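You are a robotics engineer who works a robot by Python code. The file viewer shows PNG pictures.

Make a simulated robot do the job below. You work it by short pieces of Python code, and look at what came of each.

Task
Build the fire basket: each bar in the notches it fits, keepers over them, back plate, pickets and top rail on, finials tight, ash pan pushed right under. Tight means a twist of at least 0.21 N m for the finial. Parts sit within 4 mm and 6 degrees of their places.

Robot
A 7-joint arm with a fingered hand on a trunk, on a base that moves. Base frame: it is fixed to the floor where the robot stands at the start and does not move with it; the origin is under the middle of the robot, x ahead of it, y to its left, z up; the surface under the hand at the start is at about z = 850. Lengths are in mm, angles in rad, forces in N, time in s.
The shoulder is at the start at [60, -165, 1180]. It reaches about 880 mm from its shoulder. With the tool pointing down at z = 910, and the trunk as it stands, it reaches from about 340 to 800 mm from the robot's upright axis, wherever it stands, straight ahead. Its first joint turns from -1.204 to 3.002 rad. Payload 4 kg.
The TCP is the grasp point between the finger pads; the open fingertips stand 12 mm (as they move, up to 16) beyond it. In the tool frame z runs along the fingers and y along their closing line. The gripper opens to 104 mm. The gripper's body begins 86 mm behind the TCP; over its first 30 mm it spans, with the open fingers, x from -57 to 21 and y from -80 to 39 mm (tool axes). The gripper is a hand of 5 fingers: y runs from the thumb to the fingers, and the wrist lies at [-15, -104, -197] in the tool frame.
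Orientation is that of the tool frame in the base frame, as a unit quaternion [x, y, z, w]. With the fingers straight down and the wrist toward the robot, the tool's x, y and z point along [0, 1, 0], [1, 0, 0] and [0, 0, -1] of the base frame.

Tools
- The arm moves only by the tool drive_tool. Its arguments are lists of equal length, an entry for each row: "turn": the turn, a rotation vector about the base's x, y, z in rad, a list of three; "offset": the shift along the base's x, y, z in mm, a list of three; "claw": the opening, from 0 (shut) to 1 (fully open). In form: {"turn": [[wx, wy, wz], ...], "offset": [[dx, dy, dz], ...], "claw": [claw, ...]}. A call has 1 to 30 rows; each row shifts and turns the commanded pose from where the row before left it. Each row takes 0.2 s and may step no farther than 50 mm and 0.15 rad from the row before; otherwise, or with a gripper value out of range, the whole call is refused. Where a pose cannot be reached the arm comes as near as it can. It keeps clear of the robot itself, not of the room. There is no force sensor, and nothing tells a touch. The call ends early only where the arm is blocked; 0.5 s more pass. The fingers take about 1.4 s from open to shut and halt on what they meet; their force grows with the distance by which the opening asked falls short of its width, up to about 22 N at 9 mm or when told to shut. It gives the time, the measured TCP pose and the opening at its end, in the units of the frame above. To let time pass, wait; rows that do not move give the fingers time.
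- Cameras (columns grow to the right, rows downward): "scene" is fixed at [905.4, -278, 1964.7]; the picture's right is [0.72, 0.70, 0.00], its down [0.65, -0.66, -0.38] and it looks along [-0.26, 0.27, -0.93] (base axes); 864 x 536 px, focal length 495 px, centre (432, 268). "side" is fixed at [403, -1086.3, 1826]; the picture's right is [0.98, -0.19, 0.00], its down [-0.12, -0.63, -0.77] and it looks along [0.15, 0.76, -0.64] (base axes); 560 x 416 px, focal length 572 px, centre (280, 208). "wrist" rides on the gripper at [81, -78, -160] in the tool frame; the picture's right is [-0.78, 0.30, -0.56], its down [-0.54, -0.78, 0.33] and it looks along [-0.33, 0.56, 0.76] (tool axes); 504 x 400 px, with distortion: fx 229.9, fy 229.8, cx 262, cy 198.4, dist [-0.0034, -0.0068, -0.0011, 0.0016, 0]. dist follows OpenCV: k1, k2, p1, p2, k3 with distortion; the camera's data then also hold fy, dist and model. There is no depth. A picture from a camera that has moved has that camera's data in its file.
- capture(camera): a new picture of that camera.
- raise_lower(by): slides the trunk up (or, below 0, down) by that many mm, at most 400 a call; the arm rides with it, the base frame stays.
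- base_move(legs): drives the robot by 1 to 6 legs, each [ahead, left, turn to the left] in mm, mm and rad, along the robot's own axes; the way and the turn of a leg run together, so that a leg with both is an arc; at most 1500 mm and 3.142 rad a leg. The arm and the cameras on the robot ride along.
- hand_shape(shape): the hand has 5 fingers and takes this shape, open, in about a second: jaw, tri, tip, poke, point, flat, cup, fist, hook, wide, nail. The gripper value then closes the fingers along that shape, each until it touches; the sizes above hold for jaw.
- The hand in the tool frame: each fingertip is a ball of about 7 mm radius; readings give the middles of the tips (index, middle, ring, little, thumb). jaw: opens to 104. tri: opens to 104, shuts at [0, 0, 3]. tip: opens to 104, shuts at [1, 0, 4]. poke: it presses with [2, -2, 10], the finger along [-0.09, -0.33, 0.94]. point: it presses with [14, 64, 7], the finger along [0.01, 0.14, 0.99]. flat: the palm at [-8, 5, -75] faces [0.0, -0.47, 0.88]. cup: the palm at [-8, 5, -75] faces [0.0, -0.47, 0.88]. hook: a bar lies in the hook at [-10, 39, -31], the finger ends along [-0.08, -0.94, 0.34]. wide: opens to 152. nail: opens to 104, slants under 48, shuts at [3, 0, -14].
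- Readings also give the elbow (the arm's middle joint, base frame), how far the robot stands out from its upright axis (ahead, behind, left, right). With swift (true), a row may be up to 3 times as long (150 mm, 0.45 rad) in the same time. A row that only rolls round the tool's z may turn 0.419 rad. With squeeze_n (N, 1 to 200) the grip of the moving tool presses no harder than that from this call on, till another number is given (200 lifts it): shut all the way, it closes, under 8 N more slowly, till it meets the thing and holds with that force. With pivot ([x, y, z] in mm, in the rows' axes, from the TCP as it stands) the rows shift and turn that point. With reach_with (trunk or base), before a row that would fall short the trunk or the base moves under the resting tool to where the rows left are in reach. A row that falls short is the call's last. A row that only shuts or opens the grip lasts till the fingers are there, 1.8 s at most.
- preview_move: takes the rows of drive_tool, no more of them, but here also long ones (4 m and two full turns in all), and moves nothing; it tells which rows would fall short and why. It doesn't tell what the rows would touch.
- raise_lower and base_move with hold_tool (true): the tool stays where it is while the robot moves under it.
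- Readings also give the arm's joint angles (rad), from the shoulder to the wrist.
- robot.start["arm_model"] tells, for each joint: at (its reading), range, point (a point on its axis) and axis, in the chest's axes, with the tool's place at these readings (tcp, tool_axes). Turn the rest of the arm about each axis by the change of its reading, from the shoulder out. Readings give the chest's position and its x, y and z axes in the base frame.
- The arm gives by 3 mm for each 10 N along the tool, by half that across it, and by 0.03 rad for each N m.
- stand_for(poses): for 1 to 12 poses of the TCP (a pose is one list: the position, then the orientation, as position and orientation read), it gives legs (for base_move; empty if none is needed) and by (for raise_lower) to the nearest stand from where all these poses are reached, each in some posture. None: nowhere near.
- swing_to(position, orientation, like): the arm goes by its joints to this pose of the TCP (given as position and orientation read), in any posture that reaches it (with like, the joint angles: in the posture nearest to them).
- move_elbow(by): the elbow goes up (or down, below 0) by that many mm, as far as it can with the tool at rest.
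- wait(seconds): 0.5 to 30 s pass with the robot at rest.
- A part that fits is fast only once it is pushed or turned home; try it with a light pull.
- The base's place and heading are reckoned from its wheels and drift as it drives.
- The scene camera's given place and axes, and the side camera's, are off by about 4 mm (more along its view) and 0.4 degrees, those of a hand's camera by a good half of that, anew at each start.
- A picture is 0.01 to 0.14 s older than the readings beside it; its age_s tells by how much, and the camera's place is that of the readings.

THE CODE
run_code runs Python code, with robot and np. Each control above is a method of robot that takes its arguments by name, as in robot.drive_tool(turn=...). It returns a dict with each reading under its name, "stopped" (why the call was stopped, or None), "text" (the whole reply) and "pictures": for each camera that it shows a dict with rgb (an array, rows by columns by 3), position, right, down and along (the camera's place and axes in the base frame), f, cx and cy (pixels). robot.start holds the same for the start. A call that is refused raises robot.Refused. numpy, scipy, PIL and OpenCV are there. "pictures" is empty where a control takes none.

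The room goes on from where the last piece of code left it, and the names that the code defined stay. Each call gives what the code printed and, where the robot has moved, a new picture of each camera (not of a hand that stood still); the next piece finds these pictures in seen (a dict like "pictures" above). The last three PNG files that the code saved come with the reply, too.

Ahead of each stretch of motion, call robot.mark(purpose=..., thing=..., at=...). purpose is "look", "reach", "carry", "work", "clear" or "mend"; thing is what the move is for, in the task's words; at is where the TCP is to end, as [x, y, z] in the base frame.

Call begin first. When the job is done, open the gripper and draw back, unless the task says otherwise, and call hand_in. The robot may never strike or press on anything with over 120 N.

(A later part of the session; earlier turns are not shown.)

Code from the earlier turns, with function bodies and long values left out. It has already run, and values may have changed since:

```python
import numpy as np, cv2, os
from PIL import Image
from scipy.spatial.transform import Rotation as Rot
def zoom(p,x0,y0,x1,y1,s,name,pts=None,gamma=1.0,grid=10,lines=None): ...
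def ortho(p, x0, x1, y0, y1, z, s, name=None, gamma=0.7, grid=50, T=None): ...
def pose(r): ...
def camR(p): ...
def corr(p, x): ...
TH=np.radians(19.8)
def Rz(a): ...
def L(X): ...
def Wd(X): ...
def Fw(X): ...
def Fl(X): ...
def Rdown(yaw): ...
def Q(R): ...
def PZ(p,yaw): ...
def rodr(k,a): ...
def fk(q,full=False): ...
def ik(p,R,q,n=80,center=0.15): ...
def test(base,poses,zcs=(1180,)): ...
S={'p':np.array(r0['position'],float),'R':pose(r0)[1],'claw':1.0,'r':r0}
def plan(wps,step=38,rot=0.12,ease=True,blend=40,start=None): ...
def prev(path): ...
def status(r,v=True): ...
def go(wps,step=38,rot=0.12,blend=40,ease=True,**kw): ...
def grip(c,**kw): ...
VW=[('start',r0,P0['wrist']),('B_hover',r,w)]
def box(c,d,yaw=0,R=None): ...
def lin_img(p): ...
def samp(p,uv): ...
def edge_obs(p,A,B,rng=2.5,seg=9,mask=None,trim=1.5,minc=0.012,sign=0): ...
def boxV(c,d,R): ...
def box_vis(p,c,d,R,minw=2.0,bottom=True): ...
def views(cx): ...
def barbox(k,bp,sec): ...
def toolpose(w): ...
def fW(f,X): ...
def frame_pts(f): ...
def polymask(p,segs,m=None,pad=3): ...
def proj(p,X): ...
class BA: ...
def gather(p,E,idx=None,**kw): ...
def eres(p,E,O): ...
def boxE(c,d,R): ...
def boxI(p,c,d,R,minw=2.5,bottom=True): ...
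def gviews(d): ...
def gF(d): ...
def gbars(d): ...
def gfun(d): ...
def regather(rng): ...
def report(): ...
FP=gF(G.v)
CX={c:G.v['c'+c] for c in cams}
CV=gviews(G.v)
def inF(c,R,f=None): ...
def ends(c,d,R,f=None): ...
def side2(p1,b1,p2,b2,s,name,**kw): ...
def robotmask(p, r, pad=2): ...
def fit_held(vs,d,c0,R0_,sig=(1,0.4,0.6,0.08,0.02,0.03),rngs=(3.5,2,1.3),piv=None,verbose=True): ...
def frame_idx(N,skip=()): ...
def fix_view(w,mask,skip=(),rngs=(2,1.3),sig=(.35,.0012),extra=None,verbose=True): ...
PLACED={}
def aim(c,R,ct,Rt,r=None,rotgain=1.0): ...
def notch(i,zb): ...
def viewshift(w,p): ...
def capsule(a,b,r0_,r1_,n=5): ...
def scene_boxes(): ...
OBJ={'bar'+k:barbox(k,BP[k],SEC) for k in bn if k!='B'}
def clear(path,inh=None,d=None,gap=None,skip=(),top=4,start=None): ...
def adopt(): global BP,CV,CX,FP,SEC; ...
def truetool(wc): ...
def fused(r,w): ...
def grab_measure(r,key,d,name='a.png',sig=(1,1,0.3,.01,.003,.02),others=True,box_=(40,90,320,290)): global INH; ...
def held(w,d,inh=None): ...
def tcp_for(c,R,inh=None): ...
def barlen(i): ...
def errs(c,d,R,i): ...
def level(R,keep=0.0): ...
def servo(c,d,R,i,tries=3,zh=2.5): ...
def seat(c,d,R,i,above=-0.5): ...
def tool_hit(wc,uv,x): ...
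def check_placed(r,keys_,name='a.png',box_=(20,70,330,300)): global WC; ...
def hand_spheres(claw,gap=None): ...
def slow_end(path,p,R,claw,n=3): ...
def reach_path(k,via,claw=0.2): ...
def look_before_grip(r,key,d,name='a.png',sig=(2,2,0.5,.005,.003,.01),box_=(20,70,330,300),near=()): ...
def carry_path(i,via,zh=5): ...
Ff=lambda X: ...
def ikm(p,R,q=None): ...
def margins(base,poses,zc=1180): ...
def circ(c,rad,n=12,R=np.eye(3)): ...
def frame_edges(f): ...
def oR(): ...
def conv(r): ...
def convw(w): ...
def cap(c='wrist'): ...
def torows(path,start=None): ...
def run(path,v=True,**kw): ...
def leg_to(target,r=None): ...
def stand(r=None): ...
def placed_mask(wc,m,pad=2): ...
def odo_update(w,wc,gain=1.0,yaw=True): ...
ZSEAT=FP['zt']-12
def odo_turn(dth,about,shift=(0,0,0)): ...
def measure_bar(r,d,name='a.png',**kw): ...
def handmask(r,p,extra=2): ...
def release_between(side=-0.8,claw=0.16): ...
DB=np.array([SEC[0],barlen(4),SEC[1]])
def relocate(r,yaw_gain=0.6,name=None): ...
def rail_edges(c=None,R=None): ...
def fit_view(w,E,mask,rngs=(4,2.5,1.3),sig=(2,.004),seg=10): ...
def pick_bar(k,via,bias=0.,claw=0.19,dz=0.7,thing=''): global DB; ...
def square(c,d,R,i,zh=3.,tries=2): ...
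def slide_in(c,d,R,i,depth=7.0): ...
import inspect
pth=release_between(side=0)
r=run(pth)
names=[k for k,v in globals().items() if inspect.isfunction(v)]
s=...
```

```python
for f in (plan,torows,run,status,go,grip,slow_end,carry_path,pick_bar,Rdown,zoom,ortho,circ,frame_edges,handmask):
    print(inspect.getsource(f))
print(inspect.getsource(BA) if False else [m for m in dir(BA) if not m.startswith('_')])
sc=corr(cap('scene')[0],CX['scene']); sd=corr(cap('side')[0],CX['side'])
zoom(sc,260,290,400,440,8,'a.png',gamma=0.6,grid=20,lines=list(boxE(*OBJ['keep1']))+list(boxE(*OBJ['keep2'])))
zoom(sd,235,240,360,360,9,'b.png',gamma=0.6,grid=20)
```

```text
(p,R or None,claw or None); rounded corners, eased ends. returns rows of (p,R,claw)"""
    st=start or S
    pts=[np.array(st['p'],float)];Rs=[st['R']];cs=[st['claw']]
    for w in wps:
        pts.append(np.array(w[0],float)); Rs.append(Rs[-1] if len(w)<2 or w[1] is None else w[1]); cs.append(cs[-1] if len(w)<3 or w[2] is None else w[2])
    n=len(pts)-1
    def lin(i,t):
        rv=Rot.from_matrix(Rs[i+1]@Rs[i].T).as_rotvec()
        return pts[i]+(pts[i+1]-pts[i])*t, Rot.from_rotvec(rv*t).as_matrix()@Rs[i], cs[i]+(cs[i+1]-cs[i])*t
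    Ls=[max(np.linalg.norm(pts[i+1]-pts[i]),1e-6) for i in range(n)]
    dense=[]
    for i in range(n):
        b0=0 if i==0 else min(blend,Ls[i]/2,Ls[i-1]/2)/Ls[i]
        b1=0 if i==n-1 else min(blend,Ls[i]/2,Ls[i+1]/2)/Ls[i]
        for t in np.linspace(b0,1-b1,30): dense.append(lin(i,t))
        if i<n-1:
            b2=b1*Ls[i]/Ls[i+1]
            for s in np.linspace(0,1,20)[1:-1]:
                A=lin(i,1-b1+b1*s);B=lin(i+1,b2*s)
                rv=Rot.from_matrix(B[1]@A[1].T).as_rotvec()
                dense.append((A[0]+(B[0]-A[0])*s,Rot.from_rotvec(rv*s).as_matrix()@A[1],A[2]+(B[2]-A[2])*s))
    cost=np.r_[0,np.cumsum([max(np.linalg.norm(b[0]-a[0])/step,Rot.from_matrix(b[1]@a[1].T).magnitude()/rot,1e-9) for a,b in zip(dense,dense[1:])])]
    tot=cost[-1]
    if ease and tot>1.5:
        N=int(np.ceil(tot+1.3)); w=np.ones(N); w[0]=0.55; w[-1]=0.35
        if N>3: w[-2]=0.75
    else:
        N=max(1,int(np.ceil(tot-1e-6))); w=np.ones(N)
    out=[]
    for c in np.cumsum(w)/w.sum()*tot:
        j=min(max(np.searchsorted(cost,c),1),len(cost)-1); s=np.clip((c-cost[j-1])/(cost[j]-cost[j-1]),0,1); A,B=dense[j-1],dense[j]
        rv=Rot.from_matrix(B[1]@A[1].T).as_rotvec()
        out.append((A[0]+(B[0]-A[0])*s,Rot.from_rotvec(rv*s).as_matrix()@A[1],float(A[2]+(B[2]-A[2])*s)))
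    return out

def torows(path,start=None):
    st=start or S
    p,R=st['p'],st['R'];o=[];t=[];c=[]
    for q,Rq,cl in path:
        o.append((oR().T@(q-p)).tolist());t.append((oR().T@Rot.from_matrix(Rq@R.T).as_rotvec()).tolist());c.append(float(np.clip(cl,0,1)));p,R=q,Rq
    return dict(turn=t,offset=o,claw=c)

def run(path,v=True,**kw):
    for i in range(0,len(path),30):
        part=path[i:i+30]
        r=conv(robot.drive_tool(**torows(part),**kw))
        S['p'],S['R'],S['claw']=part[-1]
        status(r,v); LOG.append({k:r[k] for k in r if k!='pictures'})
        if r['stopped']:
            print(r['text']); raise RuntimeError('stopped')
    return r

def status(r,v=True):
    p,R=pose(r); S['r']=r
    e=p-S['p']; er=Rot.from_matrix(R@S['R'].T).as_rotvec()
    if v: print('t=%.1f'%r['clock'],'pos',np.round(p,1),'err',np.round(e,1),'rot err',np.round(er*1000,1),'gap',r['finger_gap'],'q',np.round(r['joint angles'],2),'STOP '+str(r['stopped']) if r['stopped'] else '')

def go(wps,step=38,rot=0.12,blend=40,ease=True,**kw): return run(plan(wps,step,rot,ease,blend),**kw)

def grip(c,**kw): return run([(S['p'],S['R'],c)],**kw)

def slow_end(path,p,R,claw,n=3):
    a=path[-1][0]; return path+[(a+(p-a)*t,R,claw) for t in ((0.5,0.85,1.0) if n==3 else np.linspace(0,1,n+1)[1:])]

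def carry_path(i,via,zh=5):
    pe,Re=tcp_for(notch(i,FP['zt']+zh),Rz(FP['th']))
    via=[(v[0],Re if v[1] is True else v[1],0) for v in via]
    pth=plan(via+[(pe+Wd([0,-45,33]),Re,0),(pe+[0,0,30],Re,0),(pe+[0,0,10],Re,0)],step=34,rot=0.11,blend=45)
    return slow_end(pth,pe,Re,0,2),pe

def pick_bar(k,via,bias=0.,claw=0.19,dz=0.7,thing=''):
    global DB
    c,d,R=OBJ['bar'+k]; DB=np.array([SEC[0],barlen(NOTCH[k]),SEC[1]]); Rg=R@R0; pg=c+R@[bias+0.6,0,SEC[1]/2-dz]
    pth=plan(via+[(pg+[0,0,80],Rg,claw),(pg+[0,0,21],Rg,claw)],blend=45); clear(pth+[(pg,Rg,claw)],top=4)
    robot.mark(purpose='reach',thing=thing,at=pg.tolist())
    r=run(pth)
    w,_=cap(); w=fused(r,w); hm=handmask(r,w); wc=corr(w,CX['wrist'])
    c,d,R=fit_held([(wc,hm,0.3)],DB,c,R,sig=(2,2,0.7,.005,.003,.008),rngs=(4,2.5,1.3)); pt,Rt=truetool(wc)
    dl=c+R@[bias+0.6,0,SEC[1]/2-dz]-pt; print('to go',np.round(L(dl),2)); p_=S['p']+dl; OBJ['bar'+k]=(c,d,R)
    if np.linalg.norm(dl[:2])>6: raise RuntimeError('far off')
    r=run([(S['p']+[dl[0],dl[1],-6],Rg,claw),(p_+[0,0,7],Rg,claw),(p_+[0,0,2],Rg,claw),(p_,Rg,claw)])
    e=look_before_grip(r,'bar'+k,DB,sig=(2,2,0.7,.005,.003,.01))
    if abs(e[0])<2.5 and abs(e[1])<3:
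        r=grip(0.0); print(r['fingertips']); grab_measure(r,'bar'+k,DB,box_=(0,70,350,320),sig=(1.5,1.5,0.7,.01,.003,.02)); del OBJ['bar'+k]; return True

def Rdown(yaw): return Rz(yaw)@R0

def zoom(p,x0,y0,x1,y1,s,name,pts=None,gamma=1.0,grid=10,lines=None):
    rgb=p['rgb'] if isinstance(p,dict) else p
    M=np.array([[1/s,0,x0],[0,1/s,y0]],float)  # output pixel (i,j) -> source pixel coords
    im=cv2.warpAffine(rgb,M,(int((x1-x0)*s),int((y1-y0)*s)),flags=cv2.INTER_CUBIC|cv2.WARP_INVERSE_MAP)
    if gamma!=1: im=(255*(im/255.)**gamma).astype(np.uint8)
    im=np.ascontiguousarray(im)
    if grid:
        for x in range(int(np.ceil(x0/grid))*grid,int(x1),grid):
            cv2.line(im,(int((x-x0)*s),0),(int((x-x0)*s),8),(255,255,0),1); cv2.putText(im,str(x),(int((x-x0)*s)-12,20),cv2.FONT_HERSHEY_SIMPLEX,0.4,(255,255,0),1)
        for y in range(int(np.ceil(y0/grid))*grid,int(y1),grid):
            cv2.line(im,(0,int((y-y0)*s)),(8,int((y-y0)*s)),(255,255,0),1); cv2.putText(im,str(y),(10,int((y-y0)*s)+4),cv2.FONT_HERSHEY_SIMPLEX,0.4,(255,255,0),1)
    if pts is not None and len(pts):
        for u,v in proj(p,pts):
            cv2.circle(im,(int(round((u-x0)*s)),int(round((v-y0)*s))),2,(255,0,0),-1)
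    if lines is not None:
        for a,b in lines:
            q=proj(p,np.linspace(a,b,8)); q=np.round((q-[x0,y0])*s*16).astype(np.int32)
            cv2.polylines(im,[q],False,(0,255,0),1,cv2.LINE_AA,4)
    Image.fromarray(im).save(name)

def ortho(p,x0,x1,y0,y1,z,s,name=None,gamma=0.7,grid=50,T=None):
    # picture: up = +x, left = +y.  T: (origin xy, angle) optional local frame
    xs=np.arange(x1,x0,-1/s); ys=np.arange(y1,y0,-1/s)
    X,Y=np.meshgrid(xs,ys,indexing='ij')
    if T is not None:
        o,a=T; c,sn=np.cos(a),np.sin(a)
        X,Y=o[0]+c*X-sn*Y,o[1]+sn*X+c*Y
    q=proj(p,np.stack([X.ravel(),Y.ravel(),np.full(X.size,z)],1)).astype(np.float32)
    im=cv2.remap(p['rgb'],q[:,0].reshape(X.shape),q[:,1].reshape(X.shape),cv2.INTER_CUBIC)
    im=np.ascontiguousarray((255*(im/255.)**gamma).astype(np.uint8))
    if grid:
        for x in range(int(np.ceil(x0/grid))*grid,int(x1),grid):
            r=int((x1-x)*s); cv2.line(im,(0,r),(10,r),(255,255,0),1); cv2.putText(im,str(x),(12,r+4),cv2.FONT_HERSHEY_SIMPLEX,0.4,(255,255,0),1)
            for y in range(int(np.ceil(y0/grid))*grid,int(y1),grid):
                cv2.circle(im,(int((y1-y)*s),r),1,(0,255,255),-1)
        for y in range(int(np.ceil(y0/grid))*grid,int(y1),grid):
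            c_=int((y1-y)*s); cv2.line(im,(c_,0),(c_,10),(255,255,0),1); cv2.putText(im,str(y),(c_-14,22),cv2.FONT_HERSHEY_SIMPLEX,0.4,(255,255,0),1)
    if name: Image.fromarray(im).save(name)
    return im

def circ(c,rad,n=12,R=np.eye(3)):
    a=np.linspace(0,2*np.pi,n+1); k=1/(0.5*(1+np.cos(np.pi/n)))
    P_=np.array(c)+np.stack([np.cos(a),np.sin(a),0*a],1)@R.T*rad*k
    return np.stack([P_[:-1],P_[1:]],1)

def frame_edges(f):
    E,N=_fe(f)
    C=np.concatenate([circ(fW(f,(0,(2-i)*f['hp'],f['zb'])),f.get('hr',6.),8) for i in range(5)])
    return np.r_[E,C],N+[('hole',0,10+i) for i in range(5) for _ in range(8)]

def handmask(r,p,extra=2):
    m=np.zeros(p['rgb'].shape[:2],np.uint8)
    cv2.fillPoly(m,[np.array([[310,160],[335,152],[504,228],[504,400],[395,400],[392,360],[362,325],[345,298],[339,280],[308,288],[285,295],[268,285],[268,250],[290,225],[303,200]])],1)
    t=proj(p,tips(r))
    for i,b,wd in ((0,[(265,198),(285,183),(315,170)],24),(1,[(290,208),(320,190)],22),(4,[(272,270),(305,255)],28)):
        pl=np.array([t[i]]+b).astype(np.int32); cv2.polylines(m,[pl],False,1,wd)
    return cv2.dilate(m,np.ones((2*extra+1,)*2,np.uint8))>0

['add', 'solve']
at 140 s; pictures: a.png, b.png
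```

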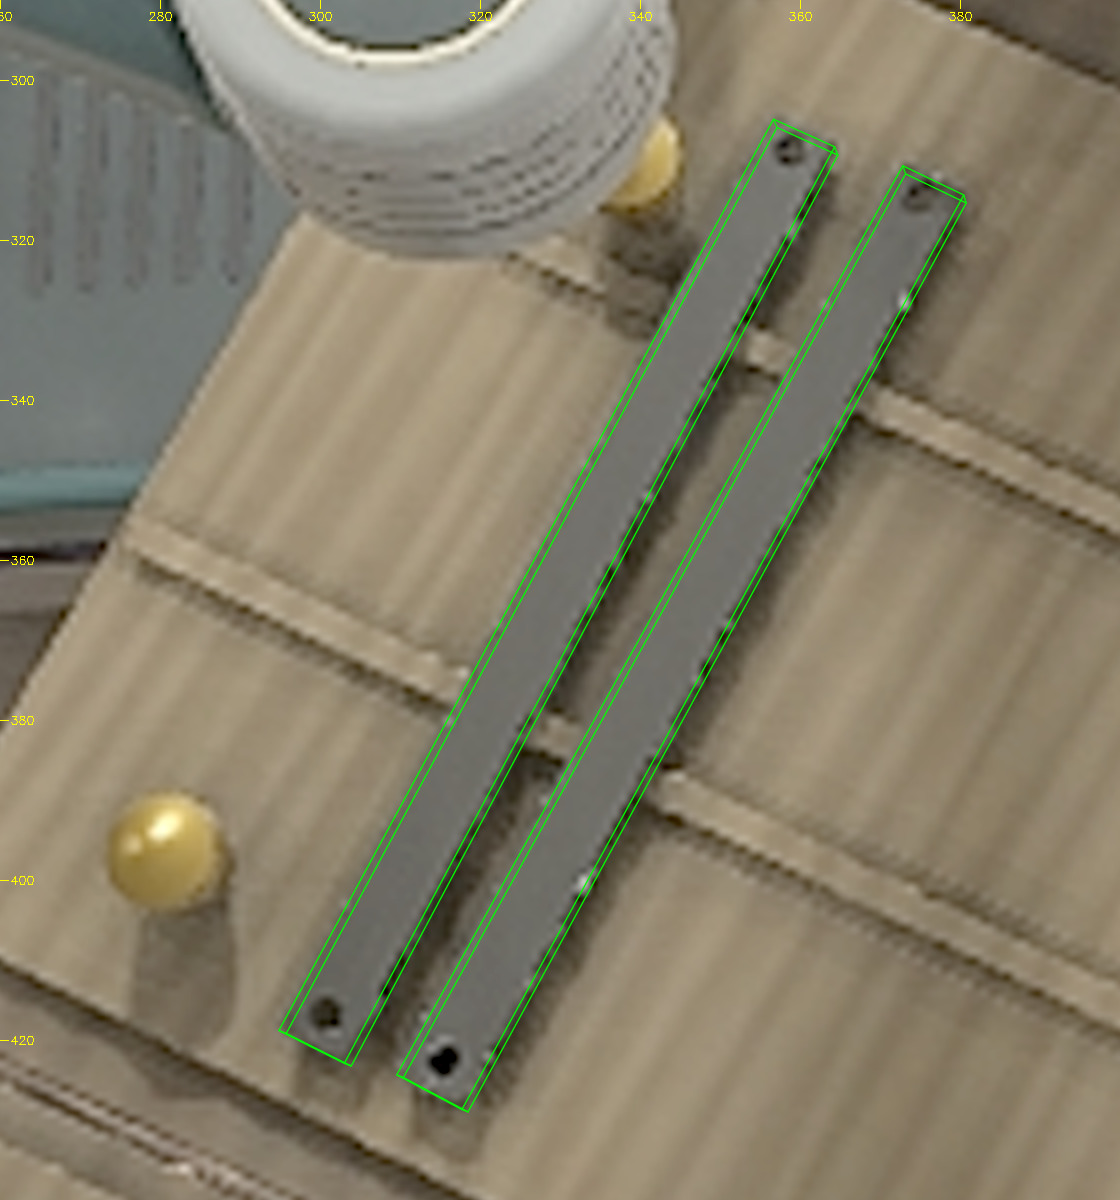

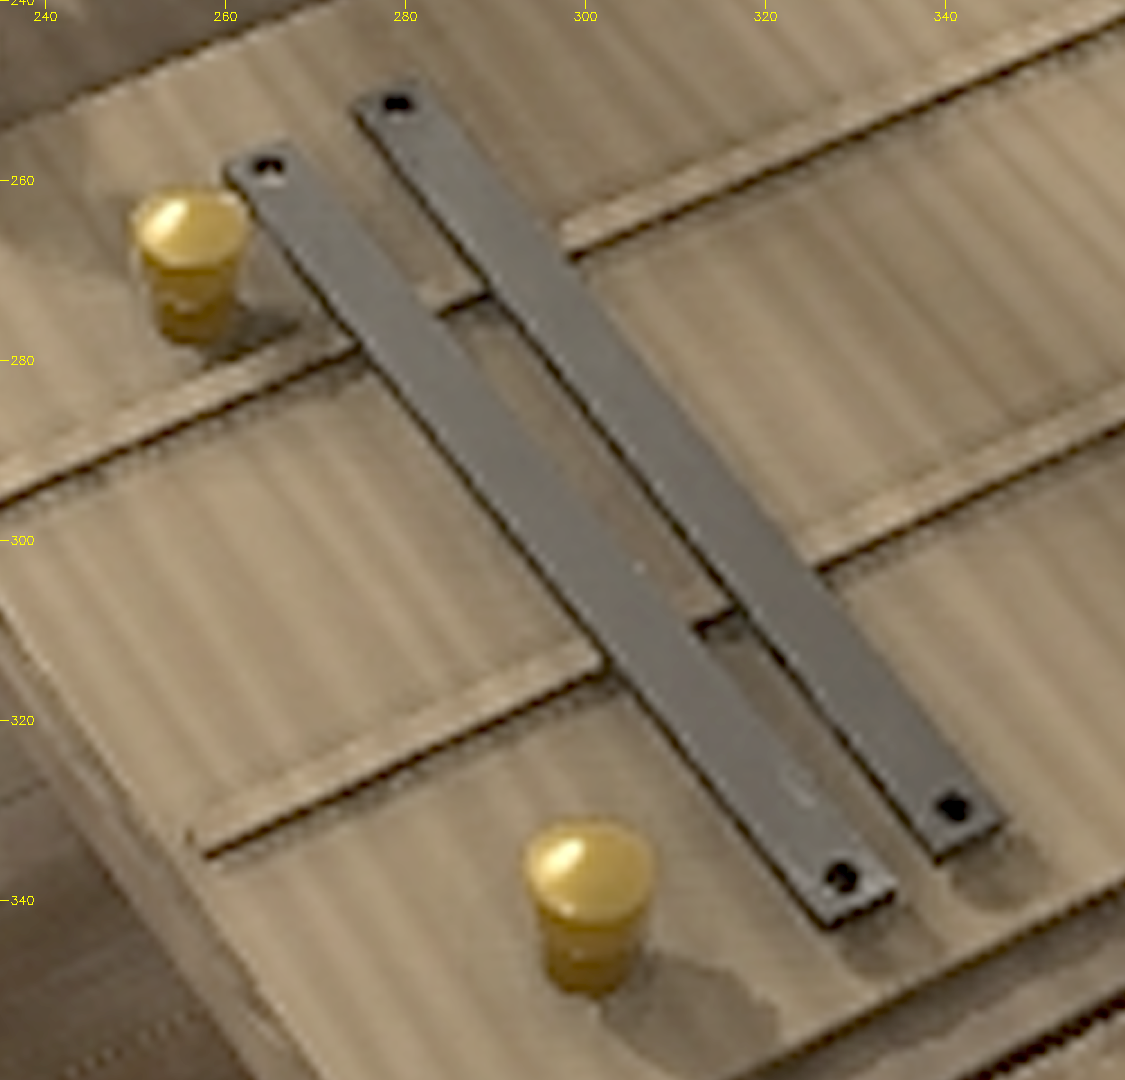

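```python
gs=[i for i,v in enumerate(VW) if v[0]=='g' or v[0].endswith('hov') or 'B_' in v[0]]
for i in gs: print(i,VW[i][0],np.round(L(pose(VW[i][1])[0]),0))
i=gs[-1]; wc=corr(VW[i][2],CX['wrist'])
zoom(wc,0,150,300,400,4.5,'a.png',gamma=0.6,grid=20,lines=list(boxE(*OBJ['keep1']))+list(boxE(*OBJ['keep2'])))
i=gs[-2]; wc=corr(VW[i][2],CX['wrist'])
zoom(wc,0,150,300,400,4.5,'b.png',gamma=0.6,grid=20)
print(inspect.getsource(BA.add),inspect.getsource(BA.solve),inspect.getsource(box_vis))
```

```text
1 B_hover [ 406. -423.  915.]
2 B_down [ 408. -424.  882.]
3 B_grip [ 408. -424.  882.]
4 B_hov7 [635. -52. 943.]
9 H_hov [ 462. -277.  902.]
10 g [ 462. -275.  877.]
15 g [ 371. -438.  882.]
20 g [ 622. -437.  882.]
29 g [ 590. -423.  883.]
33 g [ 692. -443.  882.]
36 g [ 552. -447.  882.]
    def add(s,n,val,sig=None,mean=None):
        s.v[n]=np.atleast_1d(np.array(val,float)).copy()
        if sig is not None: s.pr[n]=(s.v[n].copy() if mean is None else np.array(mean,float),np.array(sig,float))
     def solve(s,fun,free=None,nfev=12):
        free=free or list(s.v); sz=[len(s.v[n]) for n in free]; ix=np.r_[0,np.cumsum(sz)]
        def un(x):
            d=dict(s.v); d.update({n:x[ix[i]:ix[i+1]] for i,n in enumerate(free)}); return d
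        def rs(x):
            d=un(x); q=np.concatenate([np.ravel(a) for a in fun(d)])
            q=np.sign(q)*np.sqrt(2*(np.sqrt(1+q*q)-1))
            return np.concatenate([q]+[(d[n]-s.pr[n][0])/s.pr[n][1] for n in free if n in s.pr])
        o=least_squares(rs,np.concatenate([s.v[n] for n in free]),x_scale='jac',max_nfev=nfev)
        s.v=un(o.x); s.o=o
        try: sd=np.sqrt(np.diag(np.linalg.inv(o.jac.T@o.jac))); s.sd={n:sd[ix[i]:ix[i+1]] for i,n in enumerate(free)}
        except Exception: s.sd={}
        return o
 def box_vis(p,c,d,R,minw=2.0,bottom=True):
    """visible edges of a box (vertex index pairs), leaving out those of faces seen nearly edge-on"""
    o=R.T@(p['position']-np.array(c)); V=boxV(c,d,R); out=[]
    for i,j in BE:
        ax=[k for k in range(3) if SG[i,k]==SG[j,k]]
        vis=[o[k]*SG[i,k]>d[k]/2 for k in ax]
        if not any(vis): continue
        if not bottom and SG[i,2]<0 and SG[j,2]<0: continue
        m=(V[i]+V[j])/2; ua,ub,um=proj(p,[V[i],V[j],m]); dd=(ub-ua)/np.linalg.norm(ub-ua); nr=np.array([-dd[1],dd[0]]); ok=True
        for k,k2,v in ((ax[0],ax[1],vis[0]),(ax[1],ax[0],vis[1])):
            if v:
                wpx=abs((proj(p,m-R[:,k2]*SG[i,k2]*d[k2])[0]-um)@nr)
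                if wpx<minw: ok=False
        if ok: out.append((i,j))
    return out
at 140 s; pictures: a.png, b.png
```

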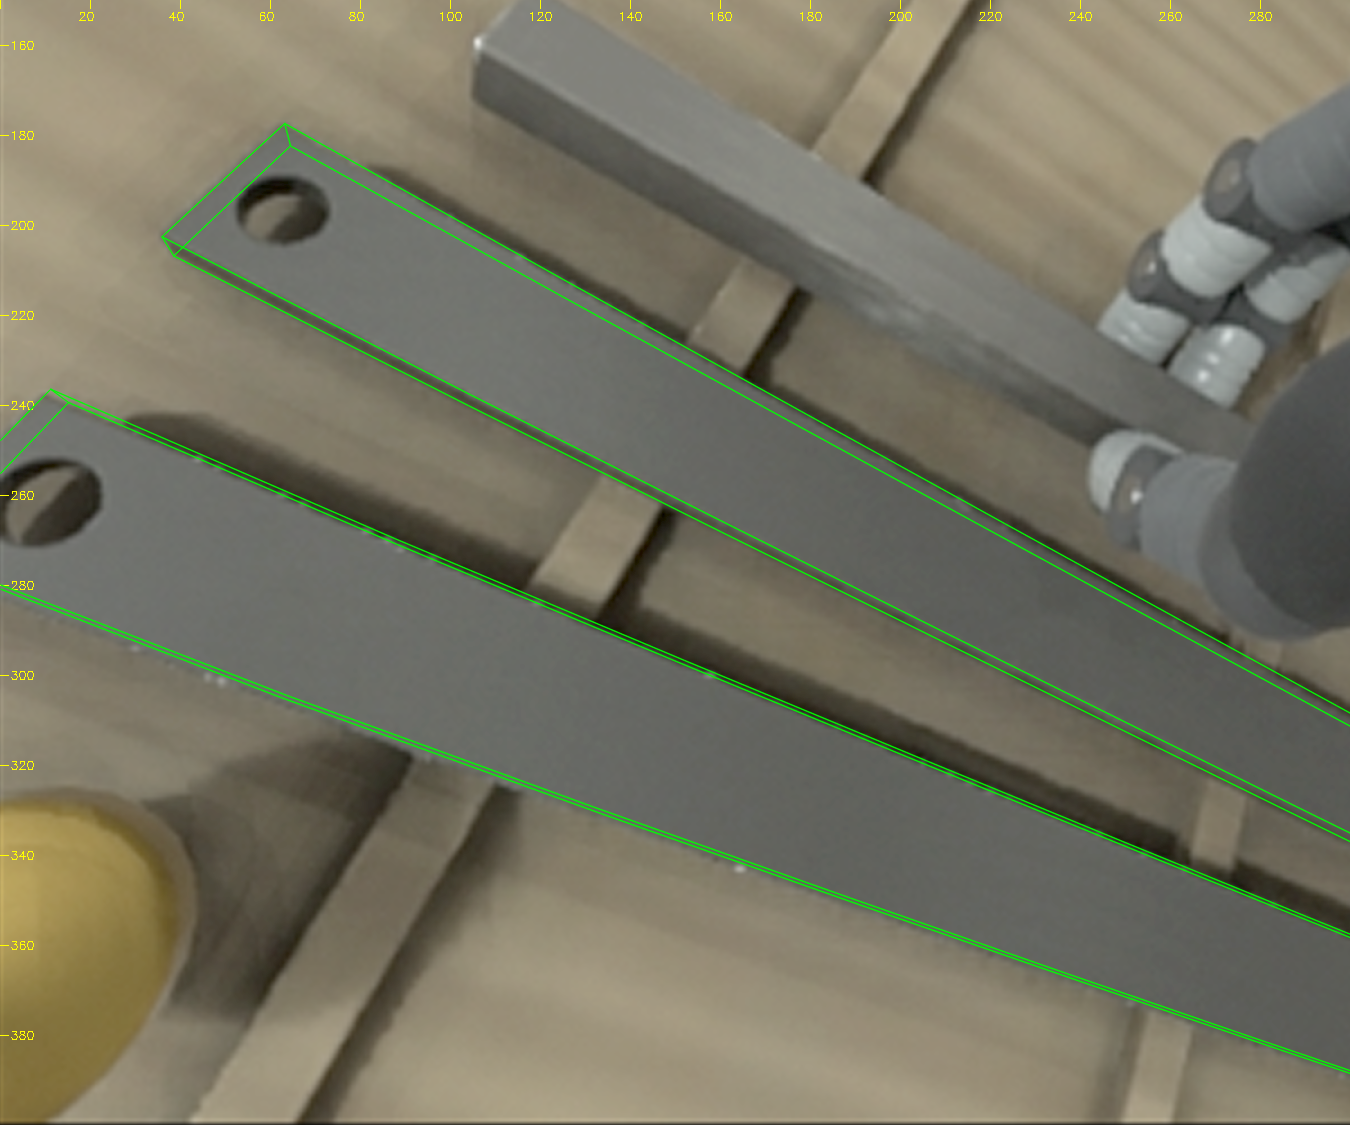

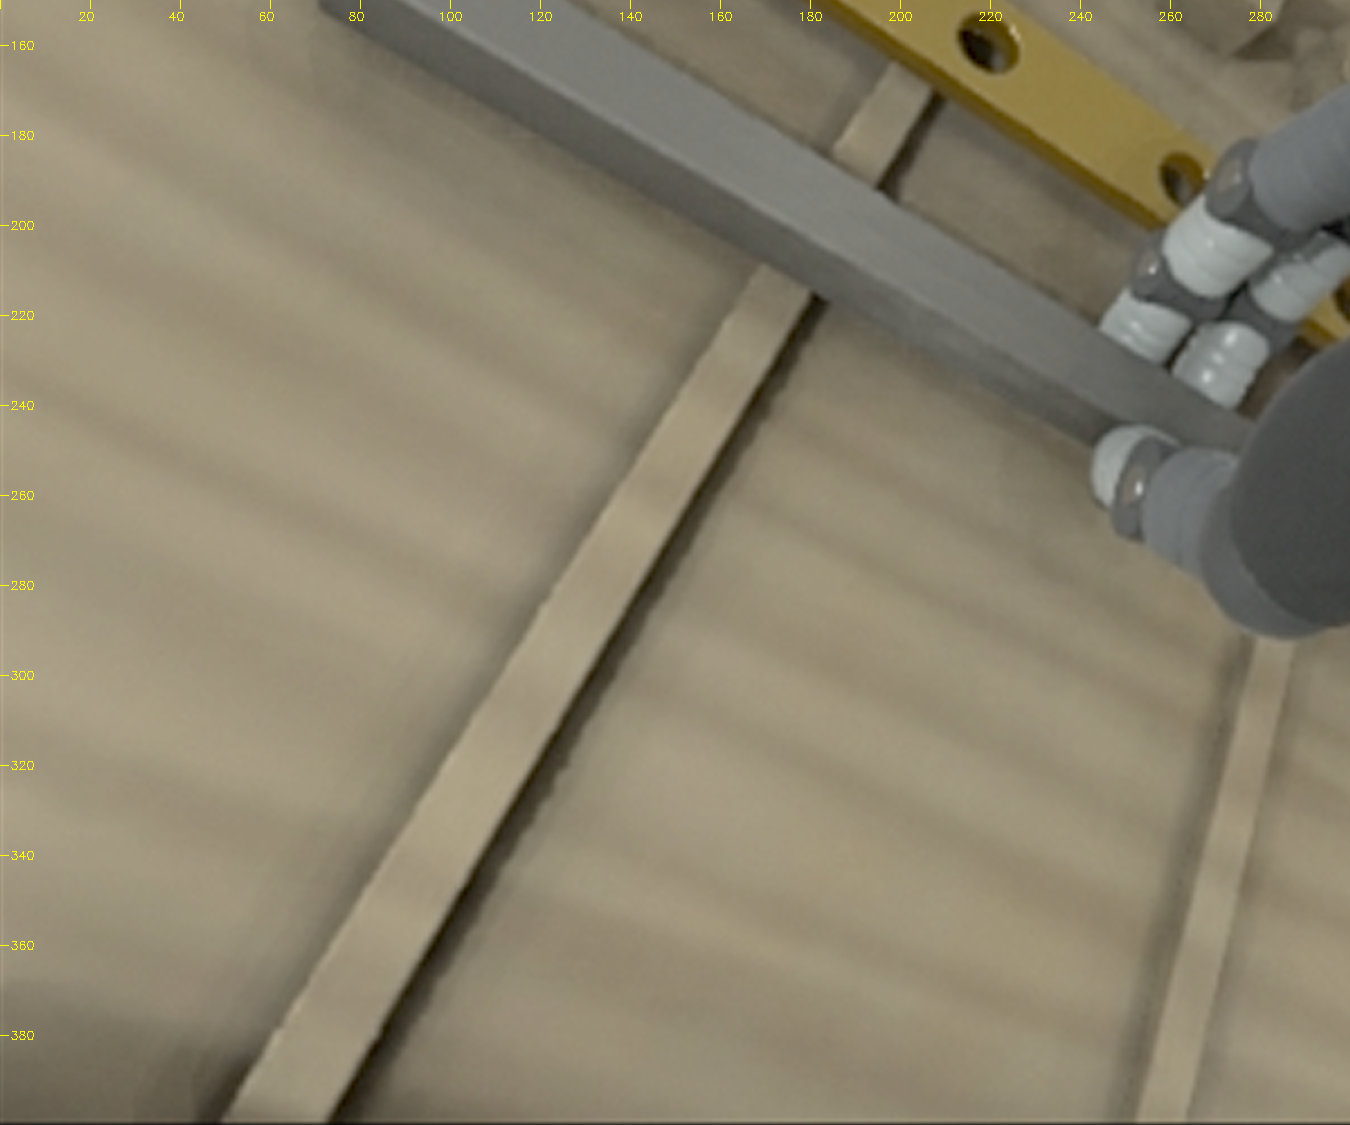

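```python
NC=12
def plateE(c,d,R,holes):
    E=[boxE(c,d,R)]
    for y,rad in holes: E.append(circ(c+R@[0,y,d[2]/2],rad,NC,R))
    for y,rad in holes: E.append(circ(c+R@[0,y,-d[2]/2],rad,NC,R))
    return np.concatenate(E)
def plateI(p,c,d,R,holes,minw=1.8,hb=True):
    idx=boxI(p,c,d,R,minw=minw,bottom='dist' in p); n=len(holes)
    if 'dist' not in p: return idx
    idx=idx+list(range(12,12+NC*n))
    if hb:
        E=plateE(c,d,R,holes)
        for h,(y,rad) in enumerate(holes):
            ct=c+R@[0,y,d[2]/2]
            for k in range(NC):
                j=12+NC*n+h*NC+k; m=E[j].mean(0); v=p['position']-m; t=d[2]/(v@R[:,2]); q=m+v*t
                if np.linalg.norm(q-ct)<rad-1.8: idx.append(j)
    return idx
def gather2(p,E,idx,rng,mask,seg=8,minc=0.008):
    a=[j for j in idx if j<12]; b=[j for j in idx if j>=12]
    O=[gather(p,E,a,rng=rng,seg=seg,mask=mask,trim=1.2,minc=minc)]
    if b: O.append(gather(p,E,b,rng=min(rng,2.5),seg=seg,mask=mask,trim=0.05,minc=minc))
    return np.concatenate(O)
b=BA()
for k in ('keep1','keep2'):
    c,d,R=OBJ[k]; b.add(k,[c[0],c[1],Rot.from_matrix(R).as_rotvec()[2]])
b.add('dim',[20.5,281,5.,872.,132.5,4.3],[2,4,2,1.5,1,1])
use=[1,3,10,15,29,36]
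for i in use: b.add('v%d'%i,np.zeros(6),[1.2]*3+[.002]*3)
def kp(v,k):
    w_,l_,t_,z_,hy,hr=v['dim']; x=v[k]
    return np.array([x[0],x[1],z_-t_/2]),np.array([w_,l_,t_]),Rz(x[2]),[(hy,hr),(-hy,hr)]
def vw(v):
    return [corr(VW[i][2],CX['wrist']+v['v%d'%i]) for i in use]+[sc,sd]
ms=[handmask(VW[i][1],VW[i][2],4) for i in use]+[None,None]
for rng in (4,2.5,1.5,1.3):
    Os=[[gather2(p,plateE(*kp(b.v,k)),plateI(p,*kp(b.v,k),hb=rng<3),rng if 'dist' in p else 1.2,m) for k in ('keep1','keep2')] for p,m in zip(vw(b.v),ms)]
    b.solve(lambda v:[eres(p,plateE(*kp(v,k)),O)/0.3 for p,OO in zip(vw(v),Os) for k,O in zip(('keep1','keep2'),OO)])
    print(np.round(b.v['dim'],2),np.round(b.sd['dim'],2),[sum(len(o) for o in OO) for OO in Os])
for i in use: print(i,np.round(b.v['v%d'%i][:3],2),np.round(b.v['v%d'%i][3:]*1000,1))
for k in ('keep1','keep2'): print(k,L(kp(b.v,k)[0]),b.v[k][2]-TH)
V=vw(b.v); LN=[e for k in ('keep1','keep2') for e in plateE(*kp(b.v,k))]
zoom(V[3],40,40,340,260,4.5,'a.png',gamma=0.6,grid=20,lines=LN)
zoom(V[5],0,160,150,300,9,'b.png',gamma=0.6,grid=20,lines=LN)
zoom(V[2],180,180,504,400,4,'c.png',gamma=0.6,grid=20,lines=LN)
```

```text
[2.0060e+01 2.7985e+02 4.6000e-01 8.7207e+02 1.3201e+02 4.6200e+00] [0.05 0.47 0.09 0.26 0.23 0.03] [84, 90, 52, 108, 84, 154, 36, 28]
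[ 19.97 279.77   5.   872.28 132.15   4.74] [0.05 0.47 2.   0.26 0.23 0.03] [46, 48, 48, 52, 86, 154, 36, 28]
[ 19.96 280.03   7.02 872.29 132.28   4.74] [0.05 0.48 0.1  0.27 0.23 0.03] [88, 81, 54, 85, 85, 154, 36, 28]
[ 19.92 280.02   7.5  872.28 132.28   4.75] [0.04 0.4  0.09 0.25 0.2  0.03] [86, 86, 77, 94, 120, 159, 36, 30]
1 [0.45 0.19 0.06] [-0.1  0.2 -0.9]
3 [0.31 0.02 0.31] [-0.7 -0.2 -0.9]
10 [-0.27 -0.39  0.37] [-1.3  0.1  0. ]
15 [0.68 0.15 0.28] [-0.   1.  -1.2]
29 [-0.05 -0.44  0.44] [-2.4 -1.1 -0.6]
36 [-1.2  -0.29  0.32] [-0.5  0.8  0.1]
keep1 [ 510.67849585 -448.7214676   868.52983754] -0.02754768724400225
keep2 [ 473.70758764 -451.89497904  868.52983754] -8.11657878698191e-05
at 140 s; pictures: a.png, b.png, c.png
```

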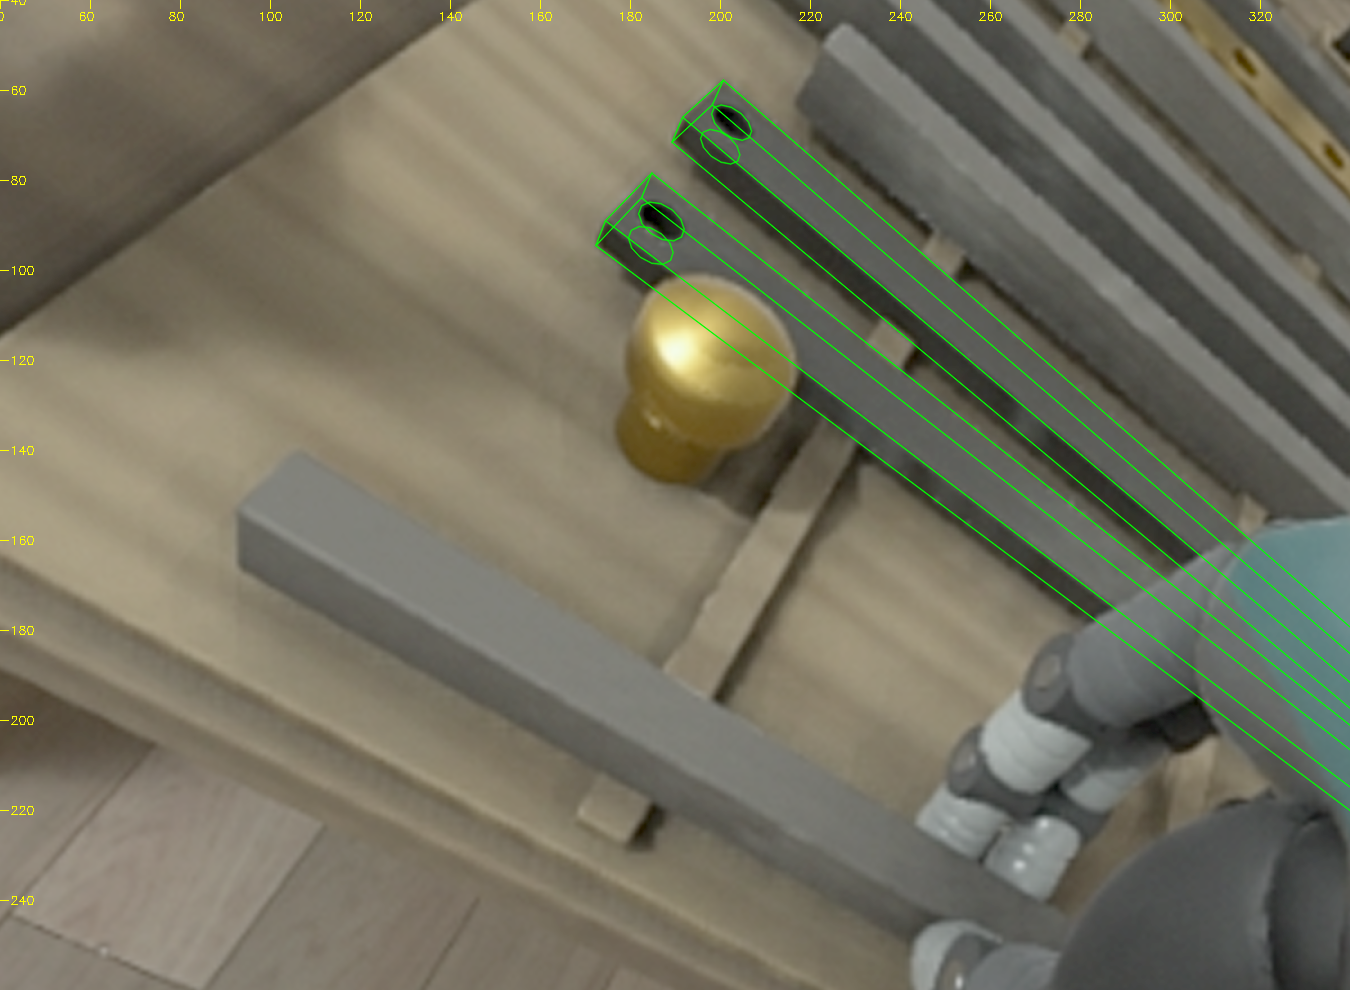

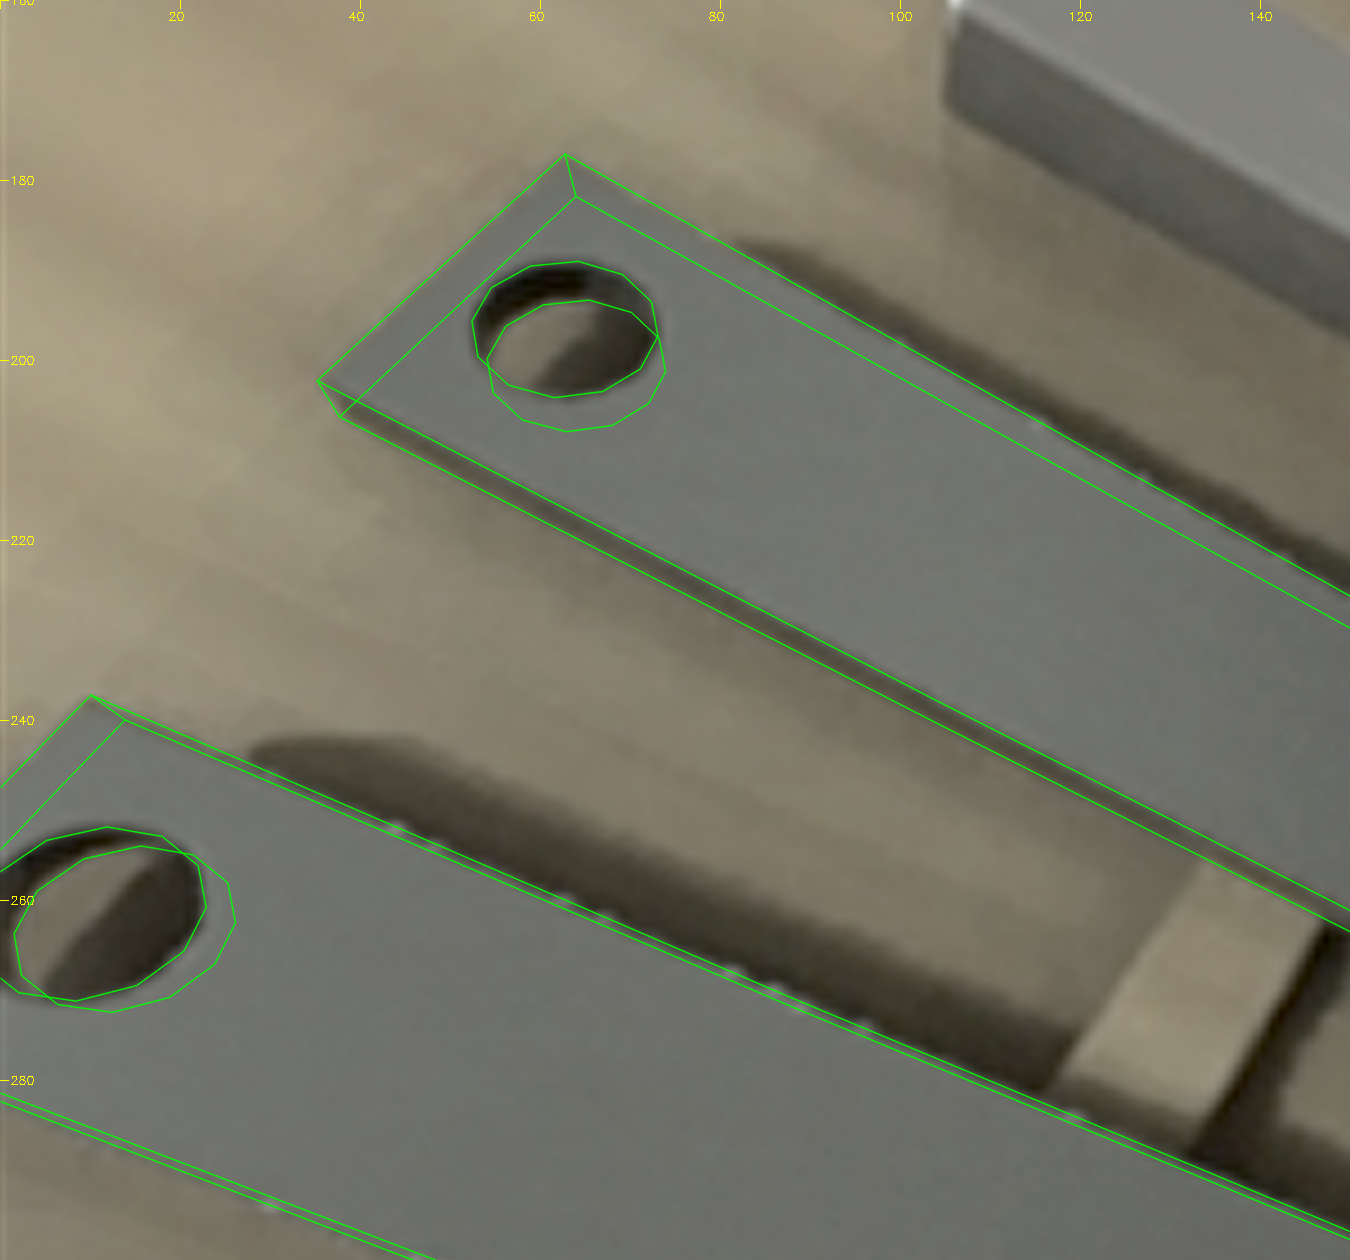

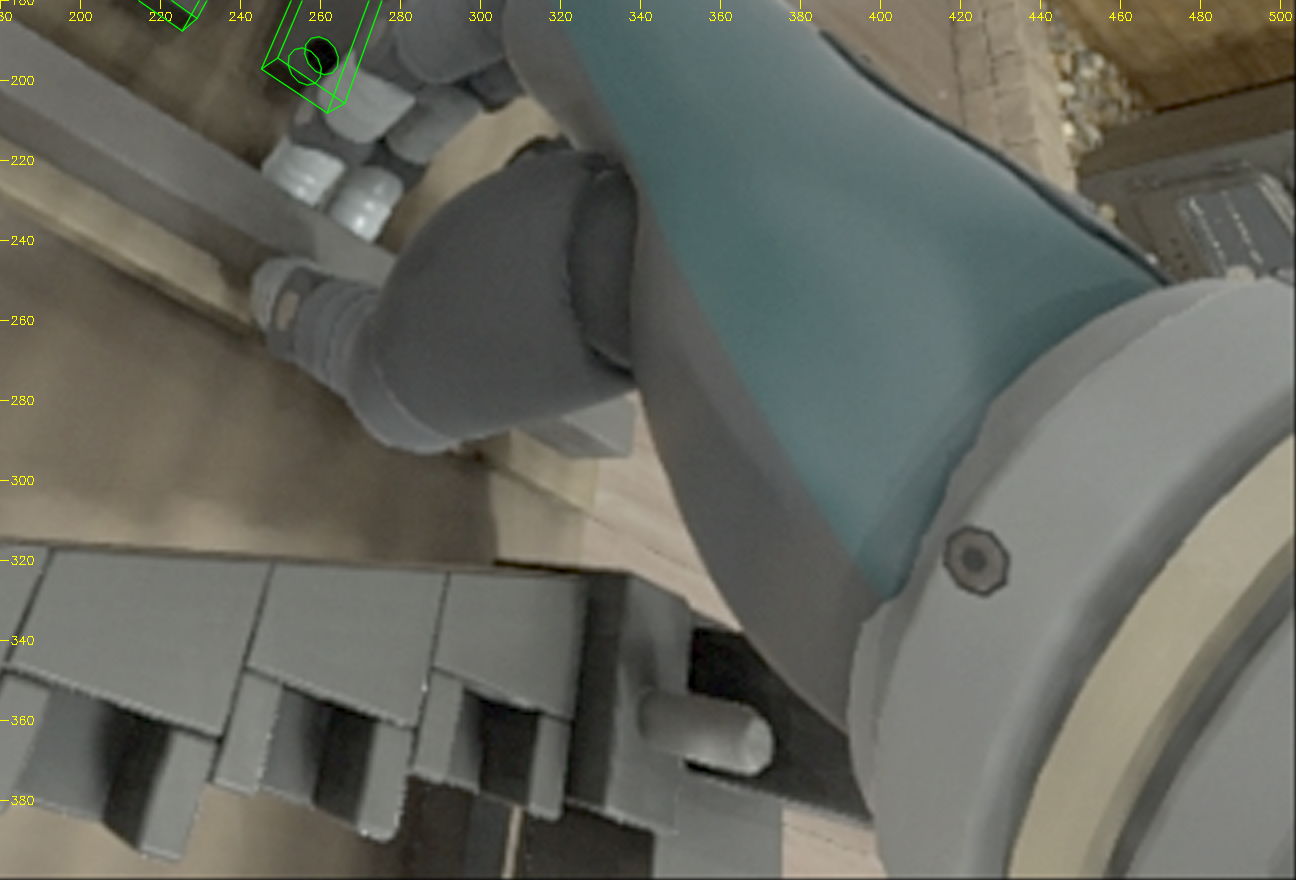

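```python
KD=np.array([20.,280.2,7.8]); KH=[(132.4,4.75),(-132.4,4.75)]
for k in ('keep1','keep2'):
    c,d,R,_=kp(b.v,k); c[2]=872.3-KD[2]/2; OBJ[k]=(c,KD.copy(),R)
for i,v in enumerate(VW):
    wc=corr(v[2],CX['wrist']); out=[]
    for nm,X in (('bL',[302,92,960]),('bR',[302,-92,960]),('pFL',[24.6,152.6,935]),('pFR',[24.6,-152.6,935])):
        Xw=fW(FP,X); uv=proj(wc,Xw)[0]; dz=(Xw-wc['position'])@wc['along']
        if dz>30 and 5<uv[0]<499 and 5<uv[1]<395 and not handmask(v[1],v[2])[int(uv[1]),int(uv[0])]: out.append('%s(%d,%d) %d'%(nm,uv[0],uv[1],dz))
    print(i,v[0],np.round(inF(pose(v[1])[0],np.eye(3))[0]),out)
```

```text
0 start [  64. -215. 1143.] ['bR(133,105) 366', 'pFR(135,294) 304']
1 B_hover [  24. -365.  915.] []
2 B_down [  25. -366.  882.] []
3 B_grip [  25. -366.  882.] []
4 B_hov7 [258.   2. 943.] ['bL(195,129) 176']
5 m [258.   2. 943.] ['bL(195,129) 176']
6 m [258.  -2. 936.] ['bL(194,120) 168']
7 m [258.   0. 925.] ['bL(199,113) 159']
8 m [258.   0. 922.] ['bL(201,109) 156']
9 H_hov [  81. -219.  902.] ['pFR(321,356) 151']
10 g [  82. -218.  877.] ['pFR(356,362) 133']
11 m [228.   2. 941.] ['bL(212,104) 189']
12 m [225.  -0. 937.] ['bL(217,99) 189']
13 m [226.  -0. 937.] ['bL(215,99) 188']
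14 m [227.  -0. 928.] ['bL(220,92) 181']
15 g [ -12. -379.  882.] []
16 m [108.   0. 942.] ['bL(256,44) 255', 'bR(361,144) 317']
17 m [106.  -2. 938.] ['bL(247,37) 249', 'bR(356,137) 315', 'pFR(366,393) 204']
18 m [107.  -1. 939.] ['bL(251,41) 253', 'bR(358,141) 317']
19 m [106.  -1. 924.] ['bL(259,29) 242', 'bR(368,135) 306']
20 g [ 239. -382.  882.] []
21 m [200.   1. 941.] ['bL(226,87) 206']
22 m [199.  -0. 936.] ['bL(225,81) 198']
23 m [198.   1. 930.] ['bL(230,75) 195']
24 m [170.  -1. 940.] ['bL(234,69) 219']
25 m [168.  -0. 937.] ['bL(238,65) 218']
26 m [169.  -1. 936.] ['bL(239,64) 217']
27 m [171.   0. 935.] ['bL(237,63) 213']
28 m [169.   1. 928.] ['bL(242,58) 210']
29 g [ 207. -367.  883.] []
30 m [ 78.   1. 942.] ['bL(263,35) 273', 'bR(362,132) 333', 'pFR(362,364) 220']
31 m [ 79.  -1. 929.] ['bL(267,25) 262', 'bR(369,126) 322', 'pFR(373,368) 209']
32 m [ 77.  -1. 928.] ['bL(269,23) 262', 'bR(370,125) 323', 'pFR(375,366) 209']
33 g [ 309. -389.  882.] []
34 m [ 48.  -1. 941.] ['bL(269,22) 286', 'bR(361,117) 349', 'pFL(36,154) 132']
35 m [ 48.  -1. 928.] ['bL(275,12) 276', 'bR(369,112) 340', 'pFL(31,144) 122']
36 g [ 169. -391.  882.] []
37 m [139.  -1. 941.] ['bL(245,52) 234', 'bR(359,157) 298']
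38 m [139.   0. 936.] ['bL(252,51) 234', 'bR(364,159) 296']
39 m [139.   1. 928.] ['bL(256,45) 229', 'bR(369,156) 291']
at 140 s; pictures: none, as the robot has not moved
```

```python
def W_(i): return corr(VW[i][2],CX['wrist'])
def montage(items,name,s=8,gamma=0.55,lines=None,cols=3,pts=None):
    ims=[]
    for p,bx in items:
        zoom(p,*bx,s if np.isscalar(s) else s[len(ims)],'_t.png',gamma=gamma,grid=20,lines=lines,pts=pts); ims.append(np.array(Image.open('_t.png')))
    H=max(i.shape[0] for i in ims); Wm=max(i.shape[1] for i in ims); rows=int(np.ceil(len(ims)/cols))
    M=np.zeros((H*rows,Wm*min(cols,len(ims)),3),np.uint8)
    for k,i in enumerate(ims): M[(k//cols)*H:(k//cols)*H+i.shape[0],(k%cols)*Wm:(k%cols)*Wm+i.shape[1]]=i
    Image.fromarray(M).save(name)
    import os; os.remove('_t.png')
montage([(W_(5),(160,80,250,200)),(W_(14),(180,45,270,165))],'a.png',s=8)
montage([(W_(0),(90,60,180,180)),(W_(37),(325,120,395,200))],'b.png',s=8)
montage([(W_(10),(320,320,400,400)),(W_(34),(0,110,80,190))],'c.png',s=9)
```

```text
at 140 s; pictures: a.png, b.png, c.png
```

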